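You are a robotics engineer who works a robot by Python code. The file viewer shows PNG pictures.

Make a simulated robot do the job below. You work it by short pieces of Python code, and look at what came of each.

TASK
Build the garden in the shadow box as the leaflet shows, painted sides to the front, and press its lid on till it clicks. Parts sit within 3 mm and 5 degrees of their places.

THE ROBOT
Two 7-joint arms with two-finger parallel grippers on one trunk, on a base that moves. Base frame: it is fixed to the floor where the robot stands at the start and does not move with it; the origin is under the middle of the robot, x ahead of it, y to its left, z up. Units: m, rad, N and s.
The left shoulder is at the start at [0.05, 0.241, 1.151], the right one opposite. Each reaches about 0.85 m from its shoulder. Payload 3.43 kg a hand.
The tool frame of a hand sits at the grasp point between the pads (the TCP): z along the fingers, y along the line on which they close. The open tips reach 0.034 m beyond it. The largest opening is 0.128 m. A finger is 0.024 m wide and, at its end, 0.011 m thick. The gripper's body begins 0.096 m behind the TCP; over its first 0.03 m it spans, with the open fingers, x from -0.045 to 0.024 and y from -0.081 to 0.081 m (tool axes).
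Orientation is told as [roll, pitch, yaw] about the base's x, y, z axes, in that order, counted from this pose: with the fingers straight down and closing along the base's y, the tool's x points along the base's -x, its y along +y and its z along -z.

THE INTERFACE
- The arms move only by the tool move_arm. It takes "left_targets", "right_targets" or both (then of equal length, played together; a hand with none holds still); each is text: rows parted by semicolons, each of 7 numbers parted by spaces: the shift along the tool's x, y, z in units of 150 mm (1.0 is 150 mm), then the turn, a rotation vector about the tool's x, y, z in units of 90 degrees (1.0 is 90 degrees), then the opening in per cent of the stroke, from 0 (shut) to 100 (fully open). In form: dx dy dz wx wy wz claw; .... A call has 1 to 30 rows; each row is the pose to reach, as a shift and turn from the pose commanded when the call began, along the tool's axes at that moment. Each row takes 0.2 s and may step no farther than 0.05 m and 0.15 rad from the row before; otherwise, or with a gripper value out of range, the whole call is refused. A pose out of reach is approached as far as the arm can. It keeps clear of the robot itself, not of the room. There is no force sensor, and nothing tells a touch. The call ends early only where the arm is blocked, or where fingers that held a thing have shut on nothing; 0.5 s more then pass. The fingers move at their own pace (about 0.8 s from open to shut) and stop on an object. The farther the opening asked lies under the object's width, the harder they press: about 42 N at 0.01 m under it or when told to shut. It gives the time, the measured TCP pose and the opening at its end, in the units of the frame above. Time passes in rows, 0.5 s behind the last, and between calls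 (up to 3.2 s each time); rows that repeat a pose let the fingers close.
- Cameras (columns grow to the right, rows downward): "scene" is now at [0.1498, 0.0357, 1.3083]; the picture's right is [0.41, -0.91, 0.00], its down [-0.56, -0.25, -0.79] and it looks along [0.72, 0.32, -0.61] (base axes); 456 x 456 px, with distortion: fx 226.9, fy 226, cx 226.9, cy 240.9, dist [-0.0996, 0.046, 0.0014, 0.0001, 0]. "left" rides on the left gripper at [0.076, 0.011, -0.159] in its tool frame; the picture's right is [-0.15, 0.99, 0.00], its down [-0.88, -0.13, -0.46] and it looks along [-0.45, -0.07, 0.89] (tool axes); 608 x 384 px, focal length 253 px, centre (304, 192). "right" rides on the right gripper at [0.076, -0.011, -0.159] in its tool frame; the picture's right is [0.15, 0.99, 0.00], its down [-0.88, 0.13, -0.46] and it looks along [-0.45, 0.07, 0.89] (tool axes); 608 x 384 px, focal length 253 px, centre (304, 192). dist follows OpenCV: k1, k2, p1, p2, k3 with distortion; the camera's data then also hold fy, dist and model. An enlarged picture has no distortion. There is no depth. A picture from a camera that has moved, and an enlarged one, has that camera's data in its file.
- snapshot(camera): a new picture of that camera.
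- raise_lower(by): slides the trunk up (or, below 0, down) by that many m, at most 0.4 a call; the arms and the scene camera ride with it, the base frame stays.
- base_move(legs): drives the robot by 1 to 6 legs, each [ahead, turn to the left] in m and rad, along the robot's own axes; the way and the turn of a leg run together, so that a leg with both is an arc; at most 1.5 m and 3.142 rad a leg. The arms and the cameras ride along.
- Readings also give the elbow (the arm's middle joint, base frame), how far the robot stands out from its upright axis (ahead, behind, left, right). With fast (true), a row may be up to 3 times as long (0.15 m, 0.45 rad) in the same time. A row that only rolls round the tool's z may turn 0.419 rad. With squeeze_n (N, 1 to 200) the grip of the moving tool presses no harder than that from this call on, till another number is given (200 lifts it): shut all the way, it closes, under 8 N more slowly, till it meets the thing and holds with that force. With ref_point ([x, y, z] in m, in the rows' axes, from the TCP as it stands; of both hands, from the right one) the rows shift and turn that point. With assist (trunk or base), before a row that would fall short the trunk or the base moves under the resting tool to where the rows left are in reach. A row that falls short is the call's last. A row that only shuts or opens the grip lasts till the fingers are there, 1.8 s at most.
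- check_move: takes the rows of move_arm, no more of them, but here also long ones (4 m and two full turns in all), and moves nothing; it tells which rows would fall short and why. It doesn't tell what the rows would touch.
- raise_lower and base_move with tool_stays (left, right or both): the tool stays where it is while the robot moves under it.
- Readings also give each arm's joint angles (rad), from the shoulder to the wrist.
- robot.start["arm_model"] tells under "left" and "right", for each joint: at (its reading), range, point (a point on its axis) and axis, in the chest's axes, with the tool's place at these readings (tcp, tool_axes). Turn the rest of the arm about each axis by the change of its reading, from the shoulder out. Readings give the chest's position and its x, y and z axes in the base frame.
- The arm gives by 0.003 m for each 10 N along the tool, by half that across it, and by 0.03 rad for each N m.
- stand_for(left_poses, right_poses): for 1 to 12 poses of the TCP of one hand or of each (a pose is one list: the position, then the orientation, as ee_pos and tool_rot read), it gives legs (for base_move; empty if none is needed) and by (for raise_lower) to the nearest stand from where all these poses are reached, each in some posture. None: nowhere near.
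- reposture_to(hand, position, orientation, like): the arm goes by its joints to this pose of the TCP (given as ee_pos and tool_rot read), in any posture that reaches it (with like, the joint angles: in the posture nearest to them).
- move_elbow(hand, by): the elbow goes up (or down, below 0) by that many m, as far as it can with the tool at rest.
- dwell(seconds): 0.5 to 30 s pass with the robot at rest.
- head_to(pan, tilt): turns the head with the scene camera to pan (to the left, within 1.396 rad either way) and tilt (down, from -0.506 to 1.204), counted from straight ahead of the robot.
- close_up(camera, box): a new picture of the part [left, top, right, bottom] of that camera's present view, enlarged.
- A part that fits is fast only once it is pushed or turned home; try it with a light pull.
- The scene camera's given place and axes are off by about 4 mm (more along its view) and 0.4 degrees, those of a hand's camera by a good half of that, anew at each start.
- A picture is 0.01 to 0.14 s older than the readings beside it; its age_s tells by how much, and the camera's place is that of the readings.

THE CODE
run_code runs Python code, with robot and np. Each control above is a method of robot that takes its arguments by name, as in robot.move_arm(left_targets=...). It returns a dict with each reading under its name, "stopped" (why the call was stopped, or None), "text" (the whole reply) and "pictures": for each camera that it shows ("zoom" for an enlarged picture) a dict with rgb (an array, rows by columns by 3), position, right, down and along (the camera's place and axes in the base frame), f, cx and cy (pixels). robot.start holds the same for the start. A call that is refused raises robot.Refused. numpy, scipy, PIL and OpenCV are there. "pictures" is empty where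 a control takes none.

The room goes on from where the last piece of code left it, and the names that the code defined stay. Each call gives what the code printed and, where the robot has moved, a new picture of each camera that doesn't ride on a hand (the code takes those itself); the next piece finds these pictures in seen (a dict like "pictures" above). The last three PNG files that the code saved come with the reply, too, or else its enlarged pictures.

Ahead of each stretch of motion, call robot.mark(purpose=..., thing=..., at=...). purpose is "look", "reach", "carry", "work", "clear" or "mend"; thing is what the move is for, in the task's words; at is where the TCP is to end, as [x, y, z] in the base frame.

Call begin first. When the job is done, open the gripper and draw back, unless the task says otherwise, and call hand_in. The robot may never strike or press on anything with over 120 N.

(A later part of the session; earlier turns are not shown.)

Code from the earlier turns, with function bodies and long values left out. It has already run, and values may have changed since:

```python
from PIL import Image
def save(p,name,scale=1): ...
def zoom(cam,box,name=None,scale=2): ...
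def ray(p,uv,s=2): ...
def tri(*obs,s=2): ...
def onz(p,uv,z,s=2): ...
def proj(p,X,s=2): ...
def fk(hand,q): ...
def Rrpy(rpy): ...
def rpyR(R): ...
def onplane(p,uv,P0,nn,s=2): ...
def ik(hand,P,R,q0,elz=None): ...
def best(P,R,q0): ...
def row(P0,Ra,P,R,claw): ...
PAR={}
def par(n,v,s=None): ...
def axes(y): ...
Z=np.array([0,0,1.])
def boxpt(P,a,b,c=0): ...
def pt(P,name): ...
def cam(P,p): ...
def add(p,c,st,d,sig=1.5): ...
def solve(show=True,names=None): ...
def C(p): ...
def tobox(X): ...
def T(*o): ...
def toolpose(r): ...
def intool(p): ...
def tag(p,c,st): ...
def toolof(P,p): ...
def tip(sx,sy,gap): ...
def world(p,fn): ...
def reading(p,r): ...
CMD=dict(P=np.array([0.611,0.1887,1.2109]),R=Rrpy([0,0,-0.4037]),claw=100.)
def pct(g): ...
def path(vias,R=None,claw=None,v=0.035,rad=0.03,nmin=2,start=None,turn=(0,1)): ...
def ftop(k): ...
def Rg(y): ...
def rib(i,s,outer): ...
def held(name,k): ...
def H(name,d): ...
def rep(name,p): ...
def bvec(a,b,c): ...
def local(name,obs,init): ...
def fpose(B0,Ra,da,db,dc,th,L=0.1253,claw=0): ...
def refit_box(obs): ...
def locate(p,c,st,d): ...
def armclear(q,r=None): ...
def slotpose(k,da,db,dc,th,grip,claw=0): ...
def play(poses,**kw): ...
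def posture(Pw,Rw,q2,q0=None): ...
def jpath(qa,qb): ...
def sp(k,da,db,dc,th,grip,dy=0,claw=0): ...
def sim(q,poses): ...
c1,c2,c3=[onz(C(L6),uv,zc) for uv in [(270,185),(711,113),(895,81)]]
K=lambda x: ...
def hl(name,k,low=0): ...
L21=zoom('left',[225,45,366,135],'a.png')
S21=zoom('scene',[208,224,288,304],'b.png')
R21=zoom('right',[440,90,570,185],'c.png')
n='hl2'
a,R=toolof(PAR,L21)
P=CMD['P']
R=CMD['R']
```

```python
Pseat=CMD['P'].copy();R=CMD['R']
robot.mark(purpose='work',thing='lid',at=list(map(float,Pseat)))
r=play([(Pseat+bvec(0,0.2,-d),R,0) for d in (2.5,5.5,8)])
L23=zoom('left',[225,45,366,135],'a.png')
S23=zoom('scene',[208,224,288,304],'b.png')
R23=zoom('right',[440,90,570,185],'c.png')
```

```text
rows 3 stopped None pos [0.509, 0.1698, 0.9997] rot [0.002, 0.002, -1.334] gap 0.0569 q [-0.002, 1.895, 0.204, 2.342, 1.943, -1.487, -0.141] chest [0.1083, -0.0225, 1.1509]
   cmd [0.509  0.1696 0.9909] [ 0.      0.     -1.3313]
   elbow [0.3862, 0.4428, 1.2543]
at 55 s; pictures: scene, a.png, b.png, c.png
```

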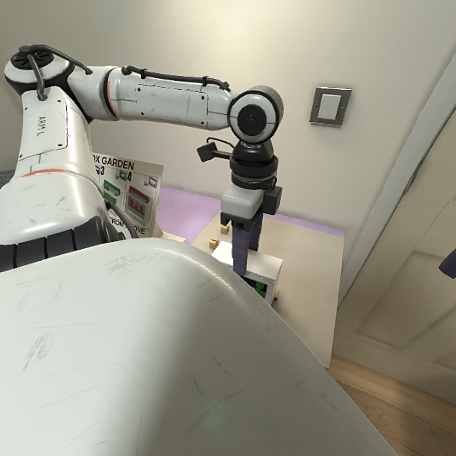

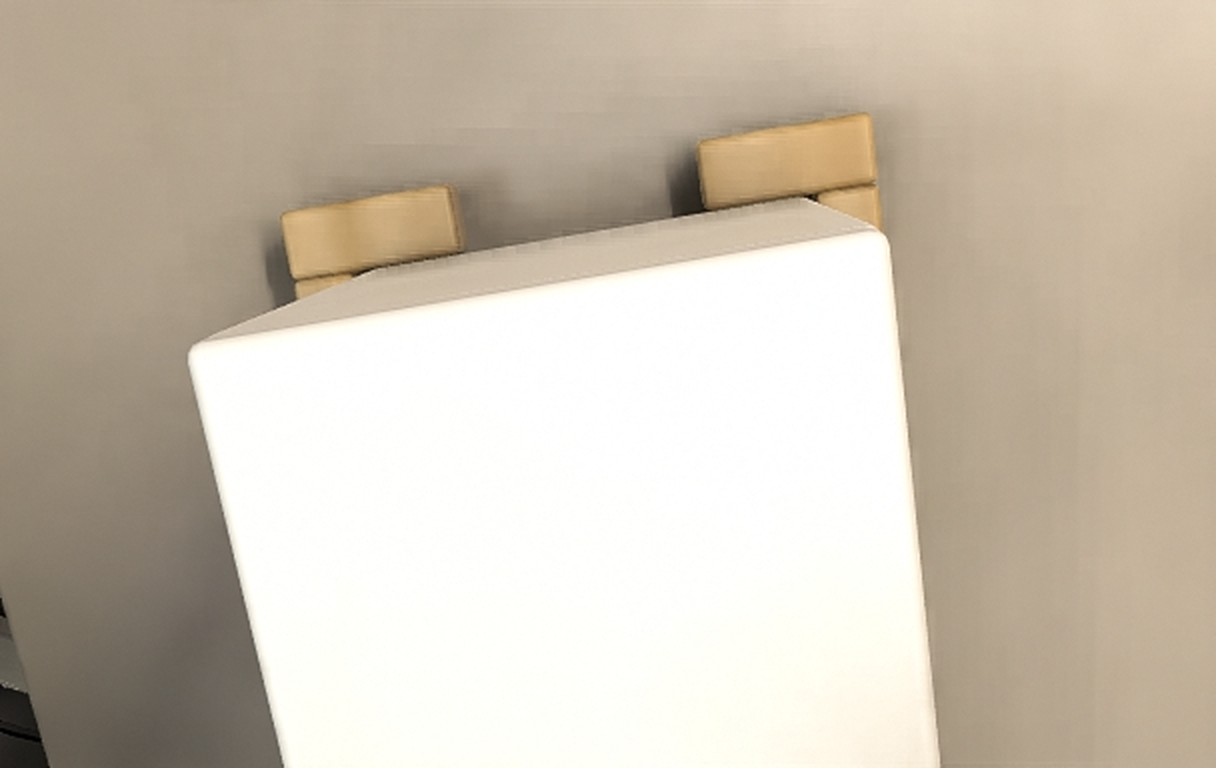

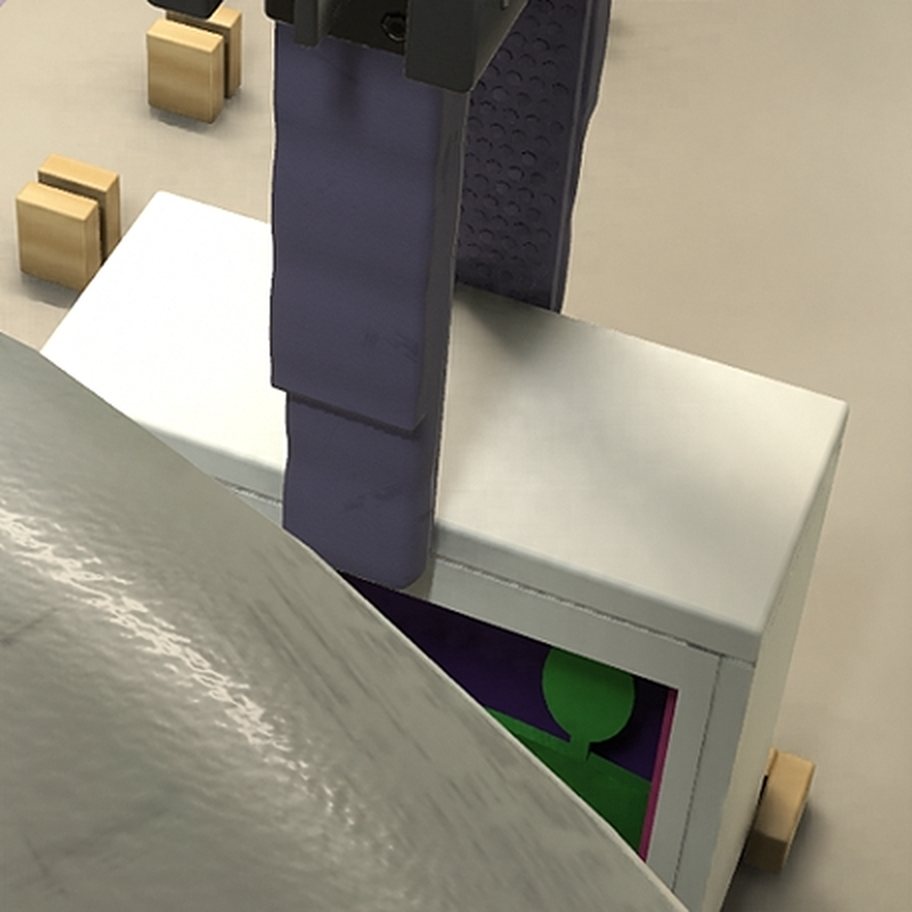

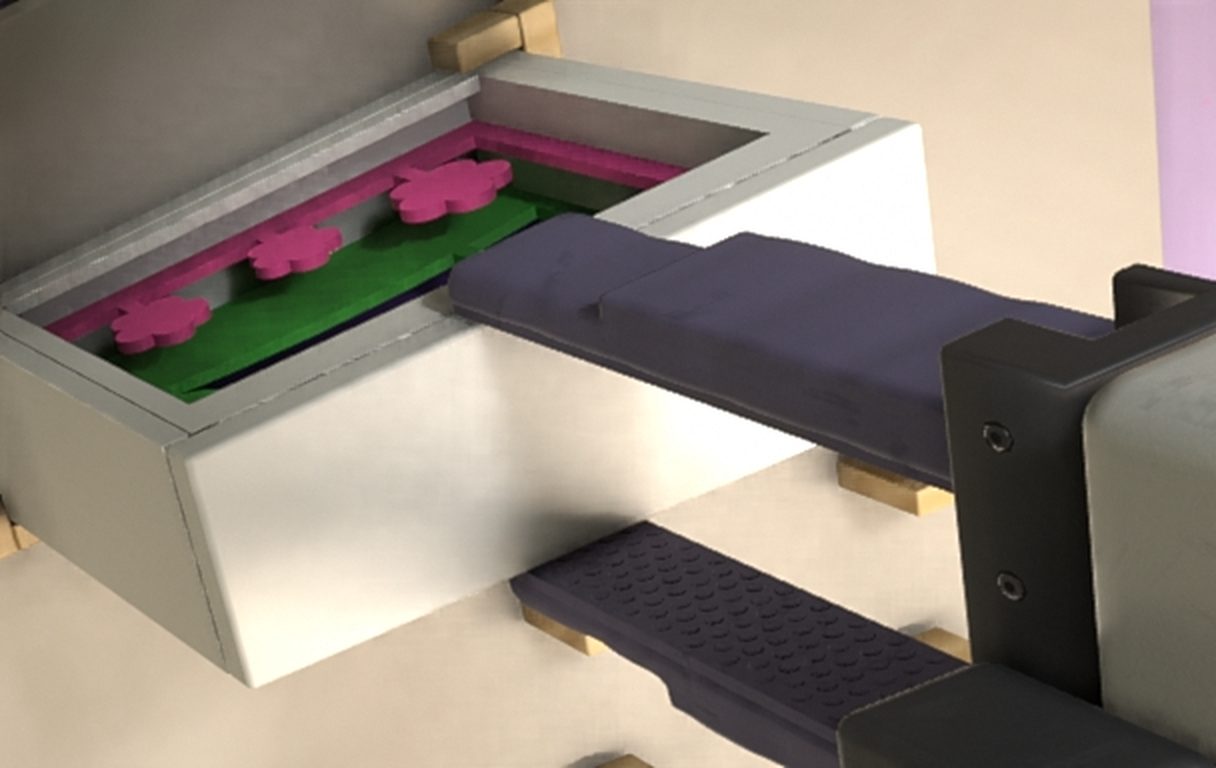

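```python
R23b=zoom('right',[410,85,550,178])
robot.mark(purpose='work',thing='lid',at=list(map(float,Pseat+Z*0.0052)))
r=play([(Pseat+bvec(0,0.3,d),R,0) for d in (-3,2,5.2)])
L24=zoom('left',[225,45,366,135],'a.png')
S24=zoom('scene',[208,224,288,304],'b.png')
R24=zoom('right',[440,90,570,185],'c.png')
```

```text
rows 3 stopped None pos [0.5103, 0.1708, 1.0028] rot [-0.001, 0.002, -1.334] gap 0.0569 q [0.01, 1.899, 0.209, 2.342, 1.955, -1.496, -0.141] chest [0.1096, -0.0226, 1.1507]
   cmd [0.509  0.1697 1.0041] [ 0.      0.     -1.3313]
   elbow [0.3833, 0.4425, 1.2517]
at 56 s; pictures: scene, a.png, b.png, c.png
```

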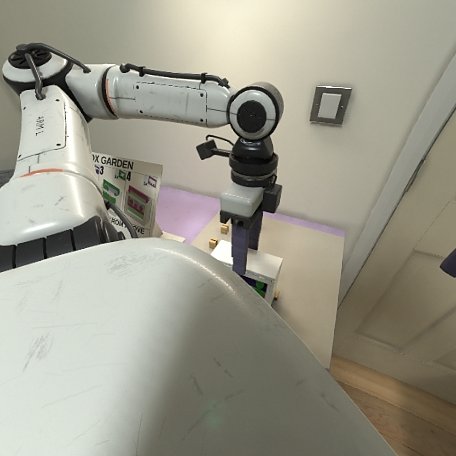

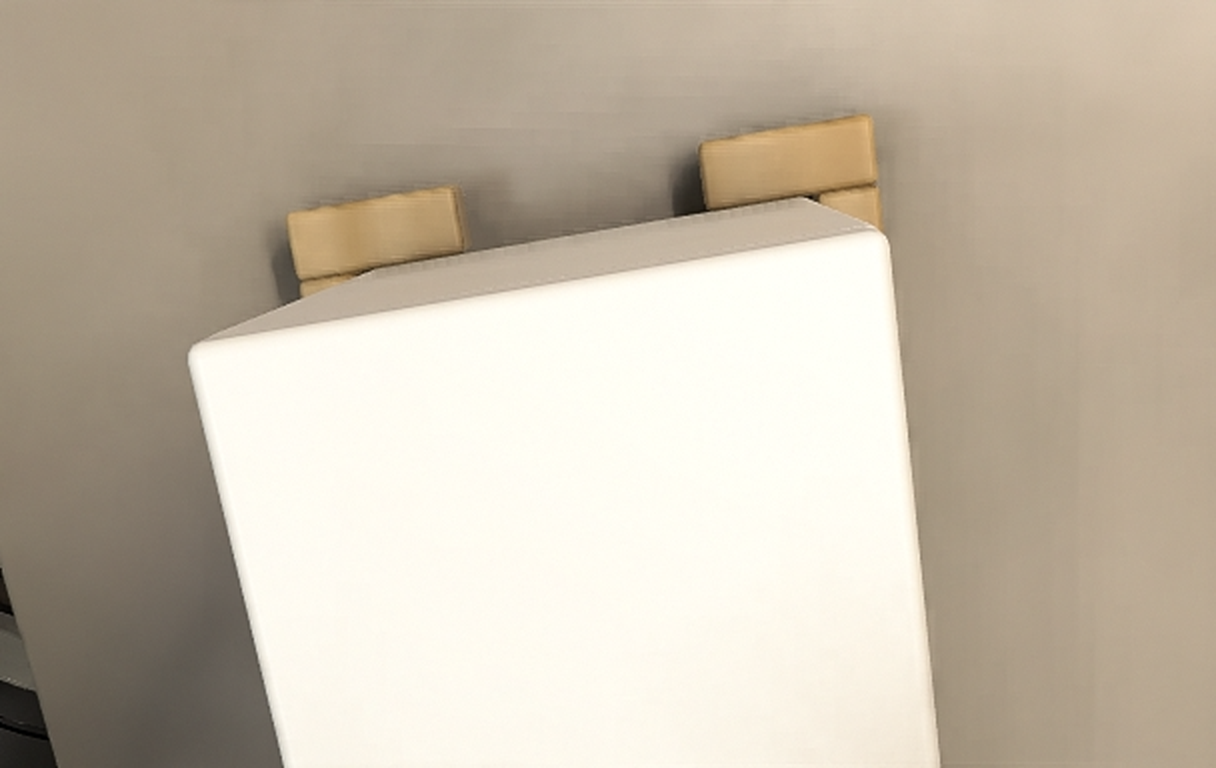

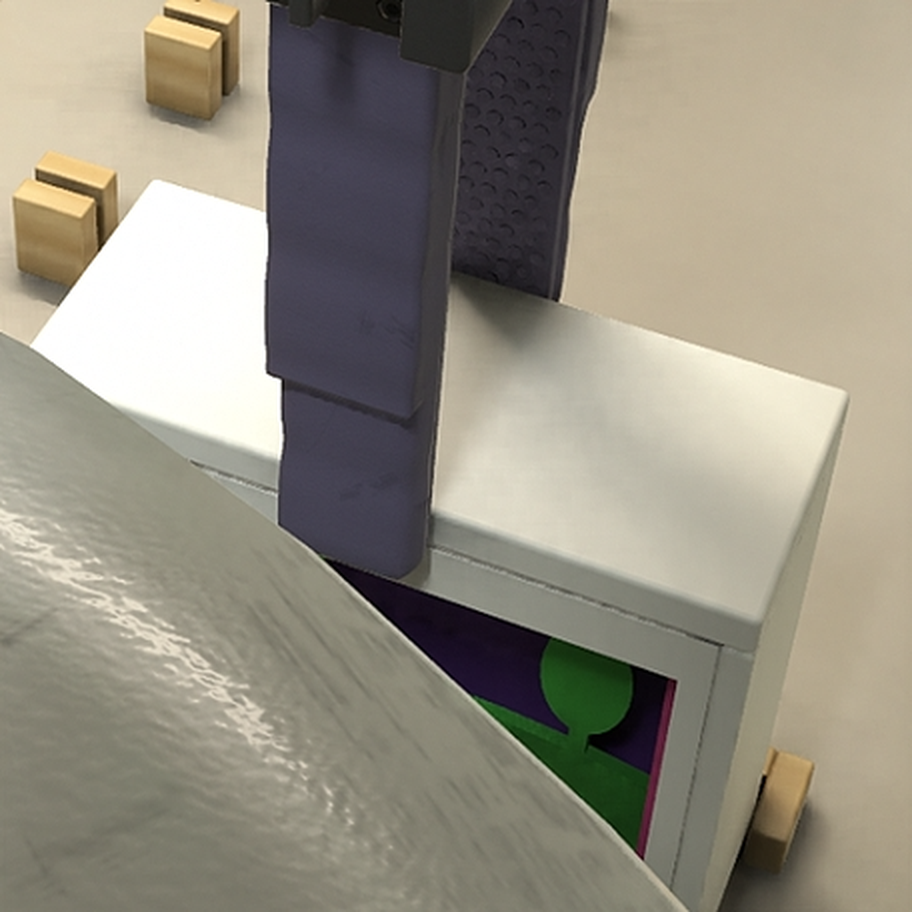

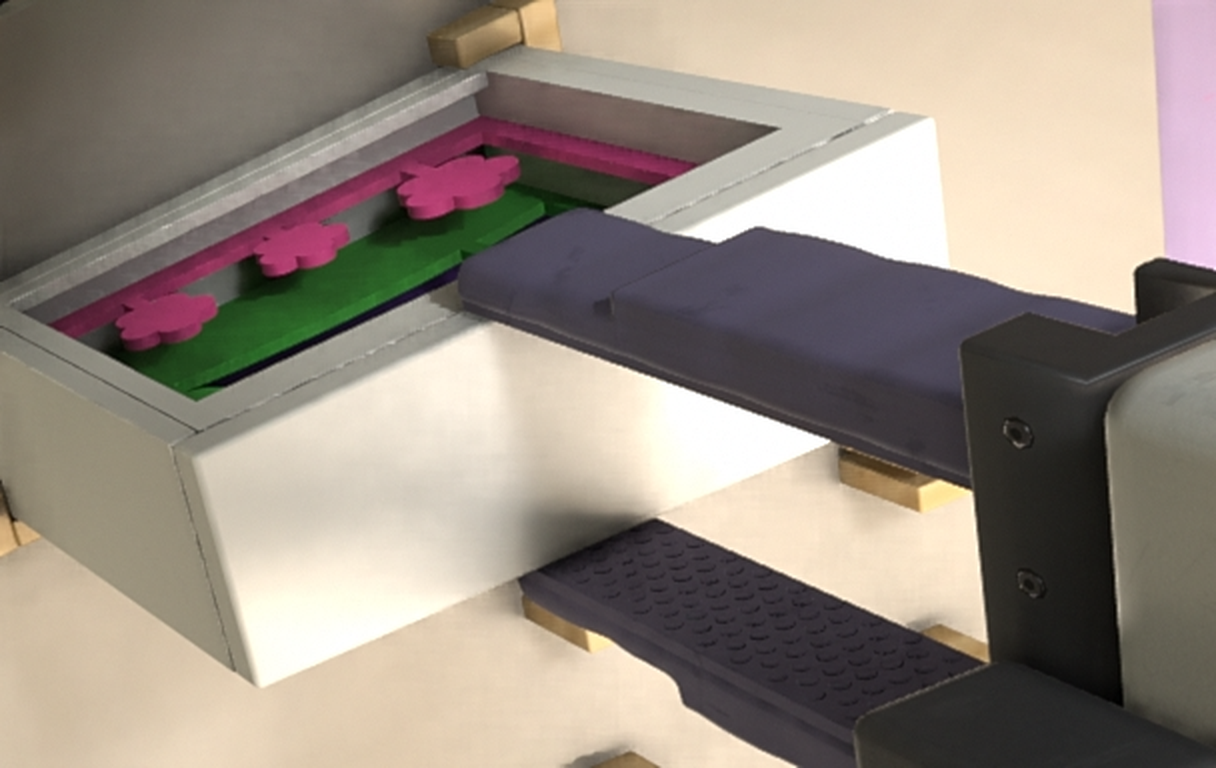

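```python
p=zoom('scene',[228,255,266,293]);im=Image.fromarray(p['rgb'].astype(np.uint8));print(p['f'])
def crop(p,box,name,k=6,gain=1.0):
    a=np.clip(p['rgb'].astype(float)*gain,0,255).astype(np.uint8);im=Image.fromarray(a).crop(box);im.resize((im.width*k,im.height*k),Image.BICUBIC).save(name)
crop(p,(150,150,306,290),'a.png',gain=1.4)
p=zoom('right',[455,95,545,150]);crop(p,(170,120,370,250),'b.png',gain=1.3)
locate(L23,'left','L23',{K(c1):(280,214),K(c2):(696,142),K(c3):(871,112)})
a,Rq=toolof(PAR,L23);print('pressed: tool over rim',tobox(a))
```

```text
2686.9
res 1.2
pressed: tool over rim [-0.2  0.  36. ]
at 56 s; pictures: a.png, b.png
```

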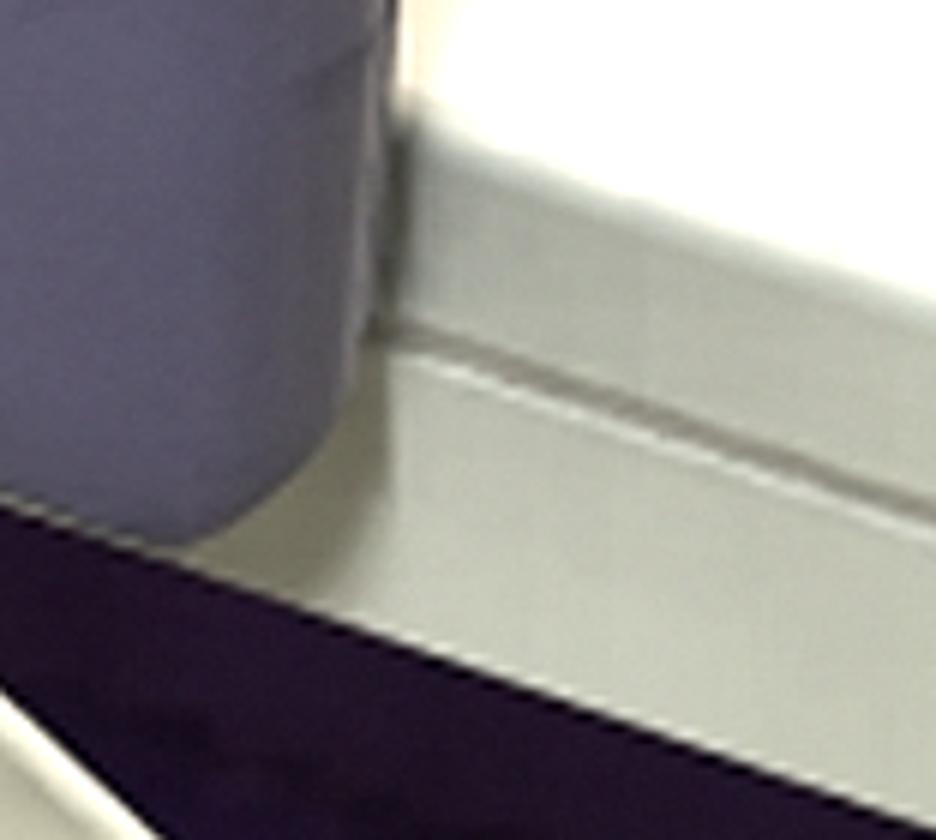

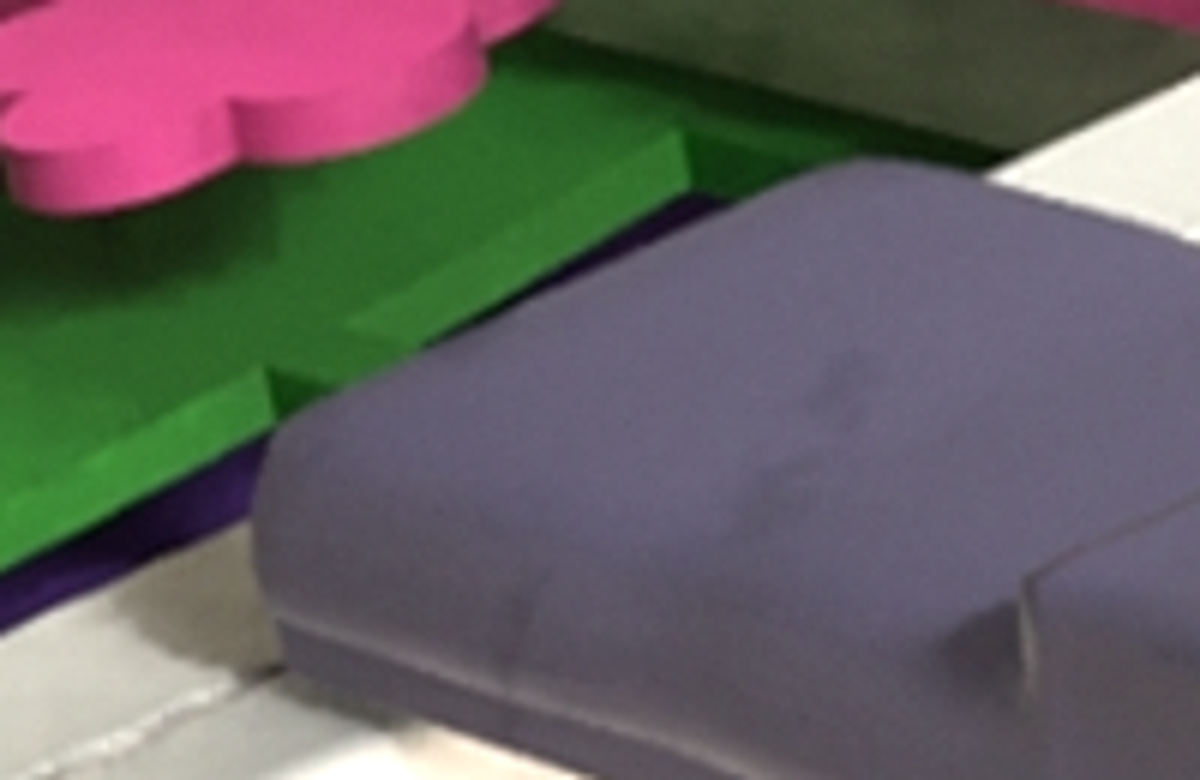

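```python
Pd=Pseat+bvec(0,0.2,1.2)
robot.mark(purpose='work',thing='lid',at=list(map(float,Pd)))
r=play([(Pseat+bvec(0,0.3,3),R,0),(Pd,R,0)])
Pe=Pd+np.array([0.03,0.01,0.15])
robot.mark(purpose='clear',thing='lid',at=list(map(float,Pe)))
r=play([(Pd,R,pct(0.08))]+path([Pd+Z*0.05,Pe],R,100,start=(Pd,R,pct(0.08))))
S25=zoom('scene',[205,228,290,313],'a.png')
R25=zoom('right',[410,85,560,185]);Image.fromarray(R25['rgb'].astype(np.uint8)).rotate(180).resize((1216,768),Image.LANCZOS).save('b.png')
L25=zoom('left',[190,45,370,215],'c.png')
```

```text
rows 2 stopped None pos [0.5106, 0.1692, 0.9996] rot [-0.001, 0.002, -1.336] gap 0.0569 q [-0.002, 1.901, 0.209, 2.344, 1.95, -1.485, -0.138] chest [0.1095, -0.0226, 1.1509]
   cmd [0.509  0.1696 1.0001] [ 0.      0.     -1.3313]
   elbow [0.3848, 0.4398, 1.253]
rows 8 stopped None pos [0.5395, 0.1795, 1.1524] rot [-0.002, 0.001, -1.337] gap 0.1278 q [0.042, 2.129, 0.442, 1.957, 2.279, -1.745, -0.363] chest [0.1095, -0.0226, 1.1509]
   cmd [0.539  0.1796 1.1501] [ 0.      0.     -1.3313]
   elbow [0.3609, 0.4121, 1.3216]
at 59 s; pictures: scene, a.png, b.png, c.png
```

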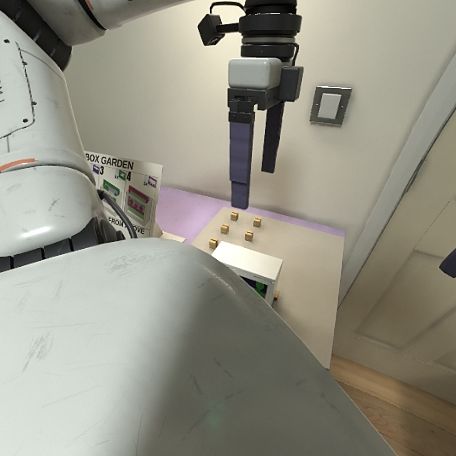

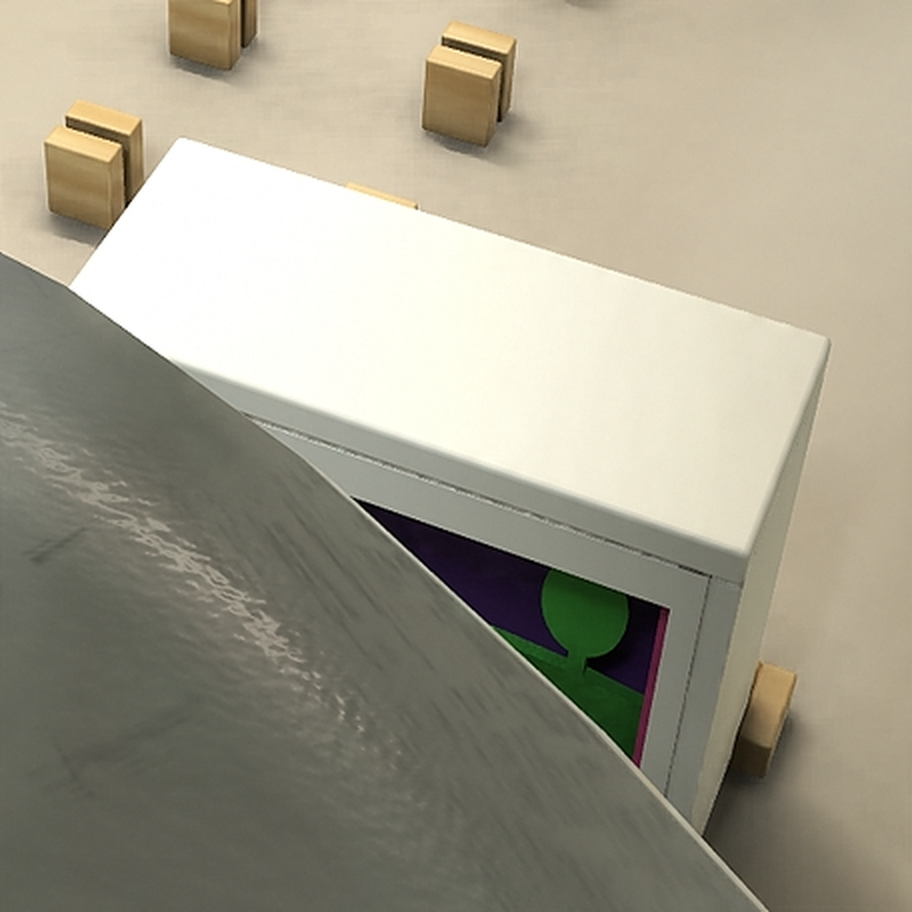

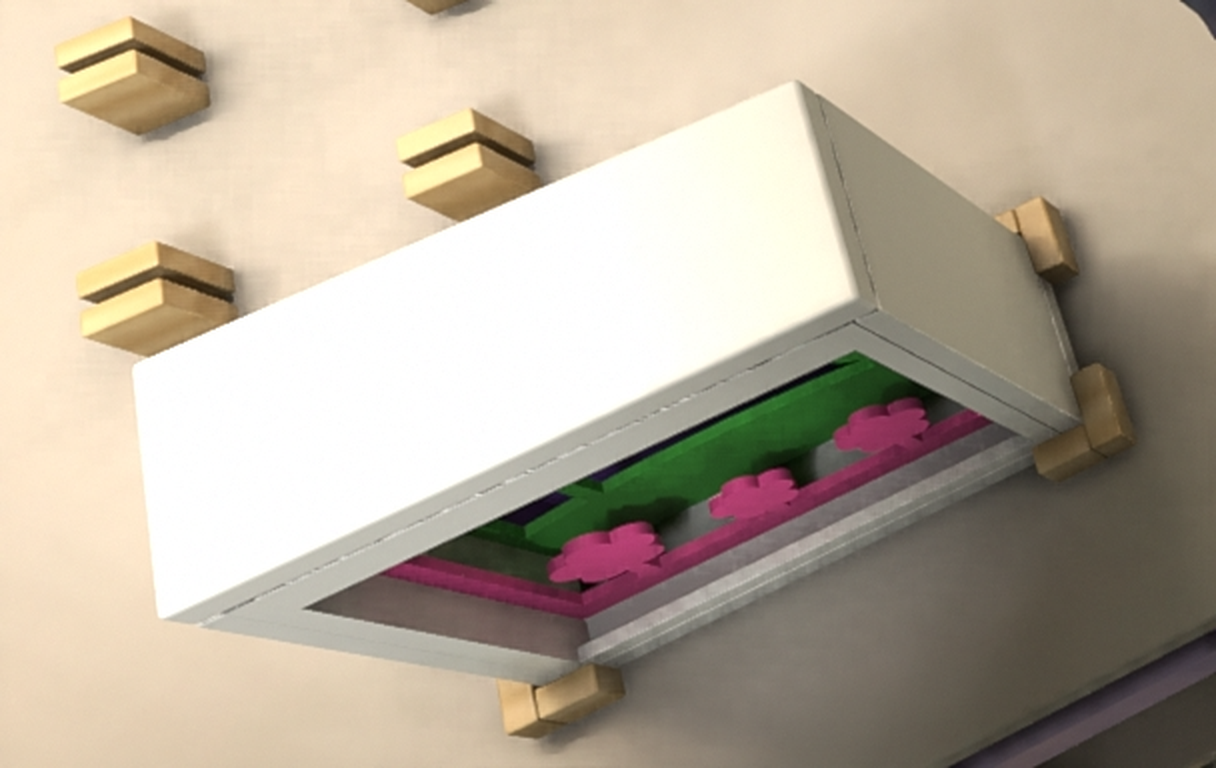

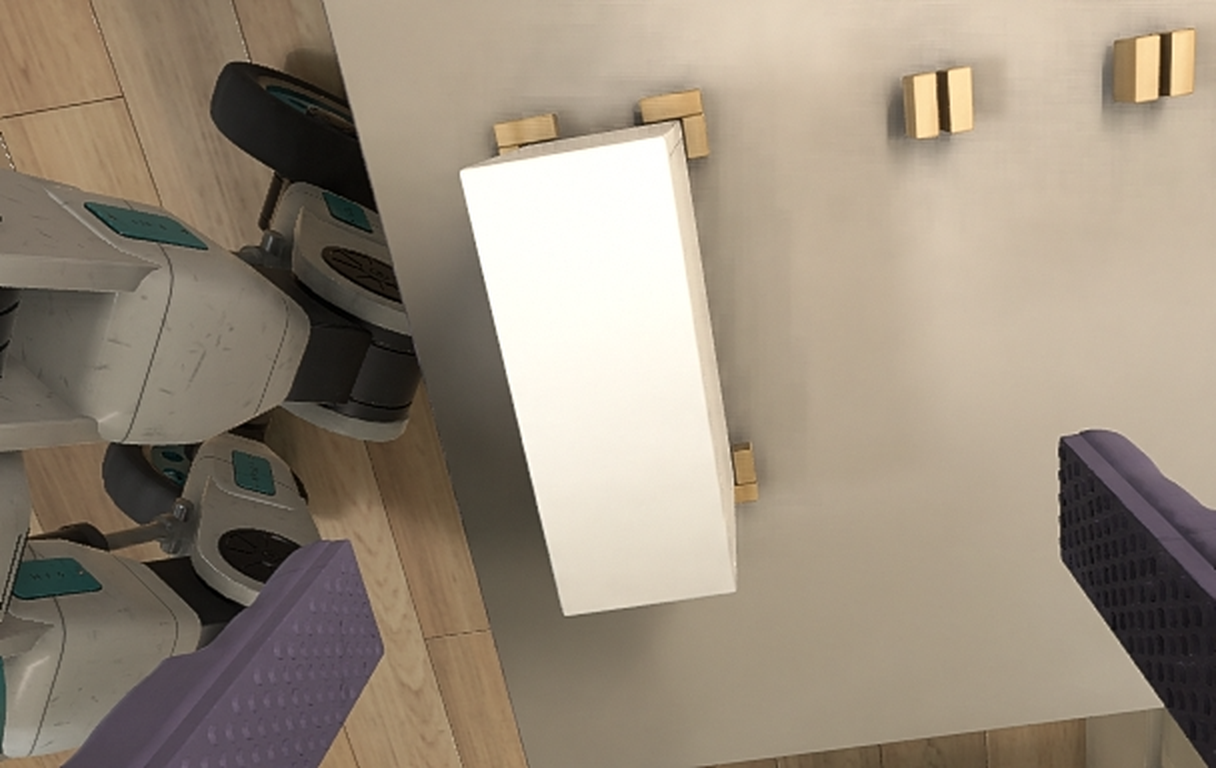

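Request:
hand_in()

```text
Handed in.
```

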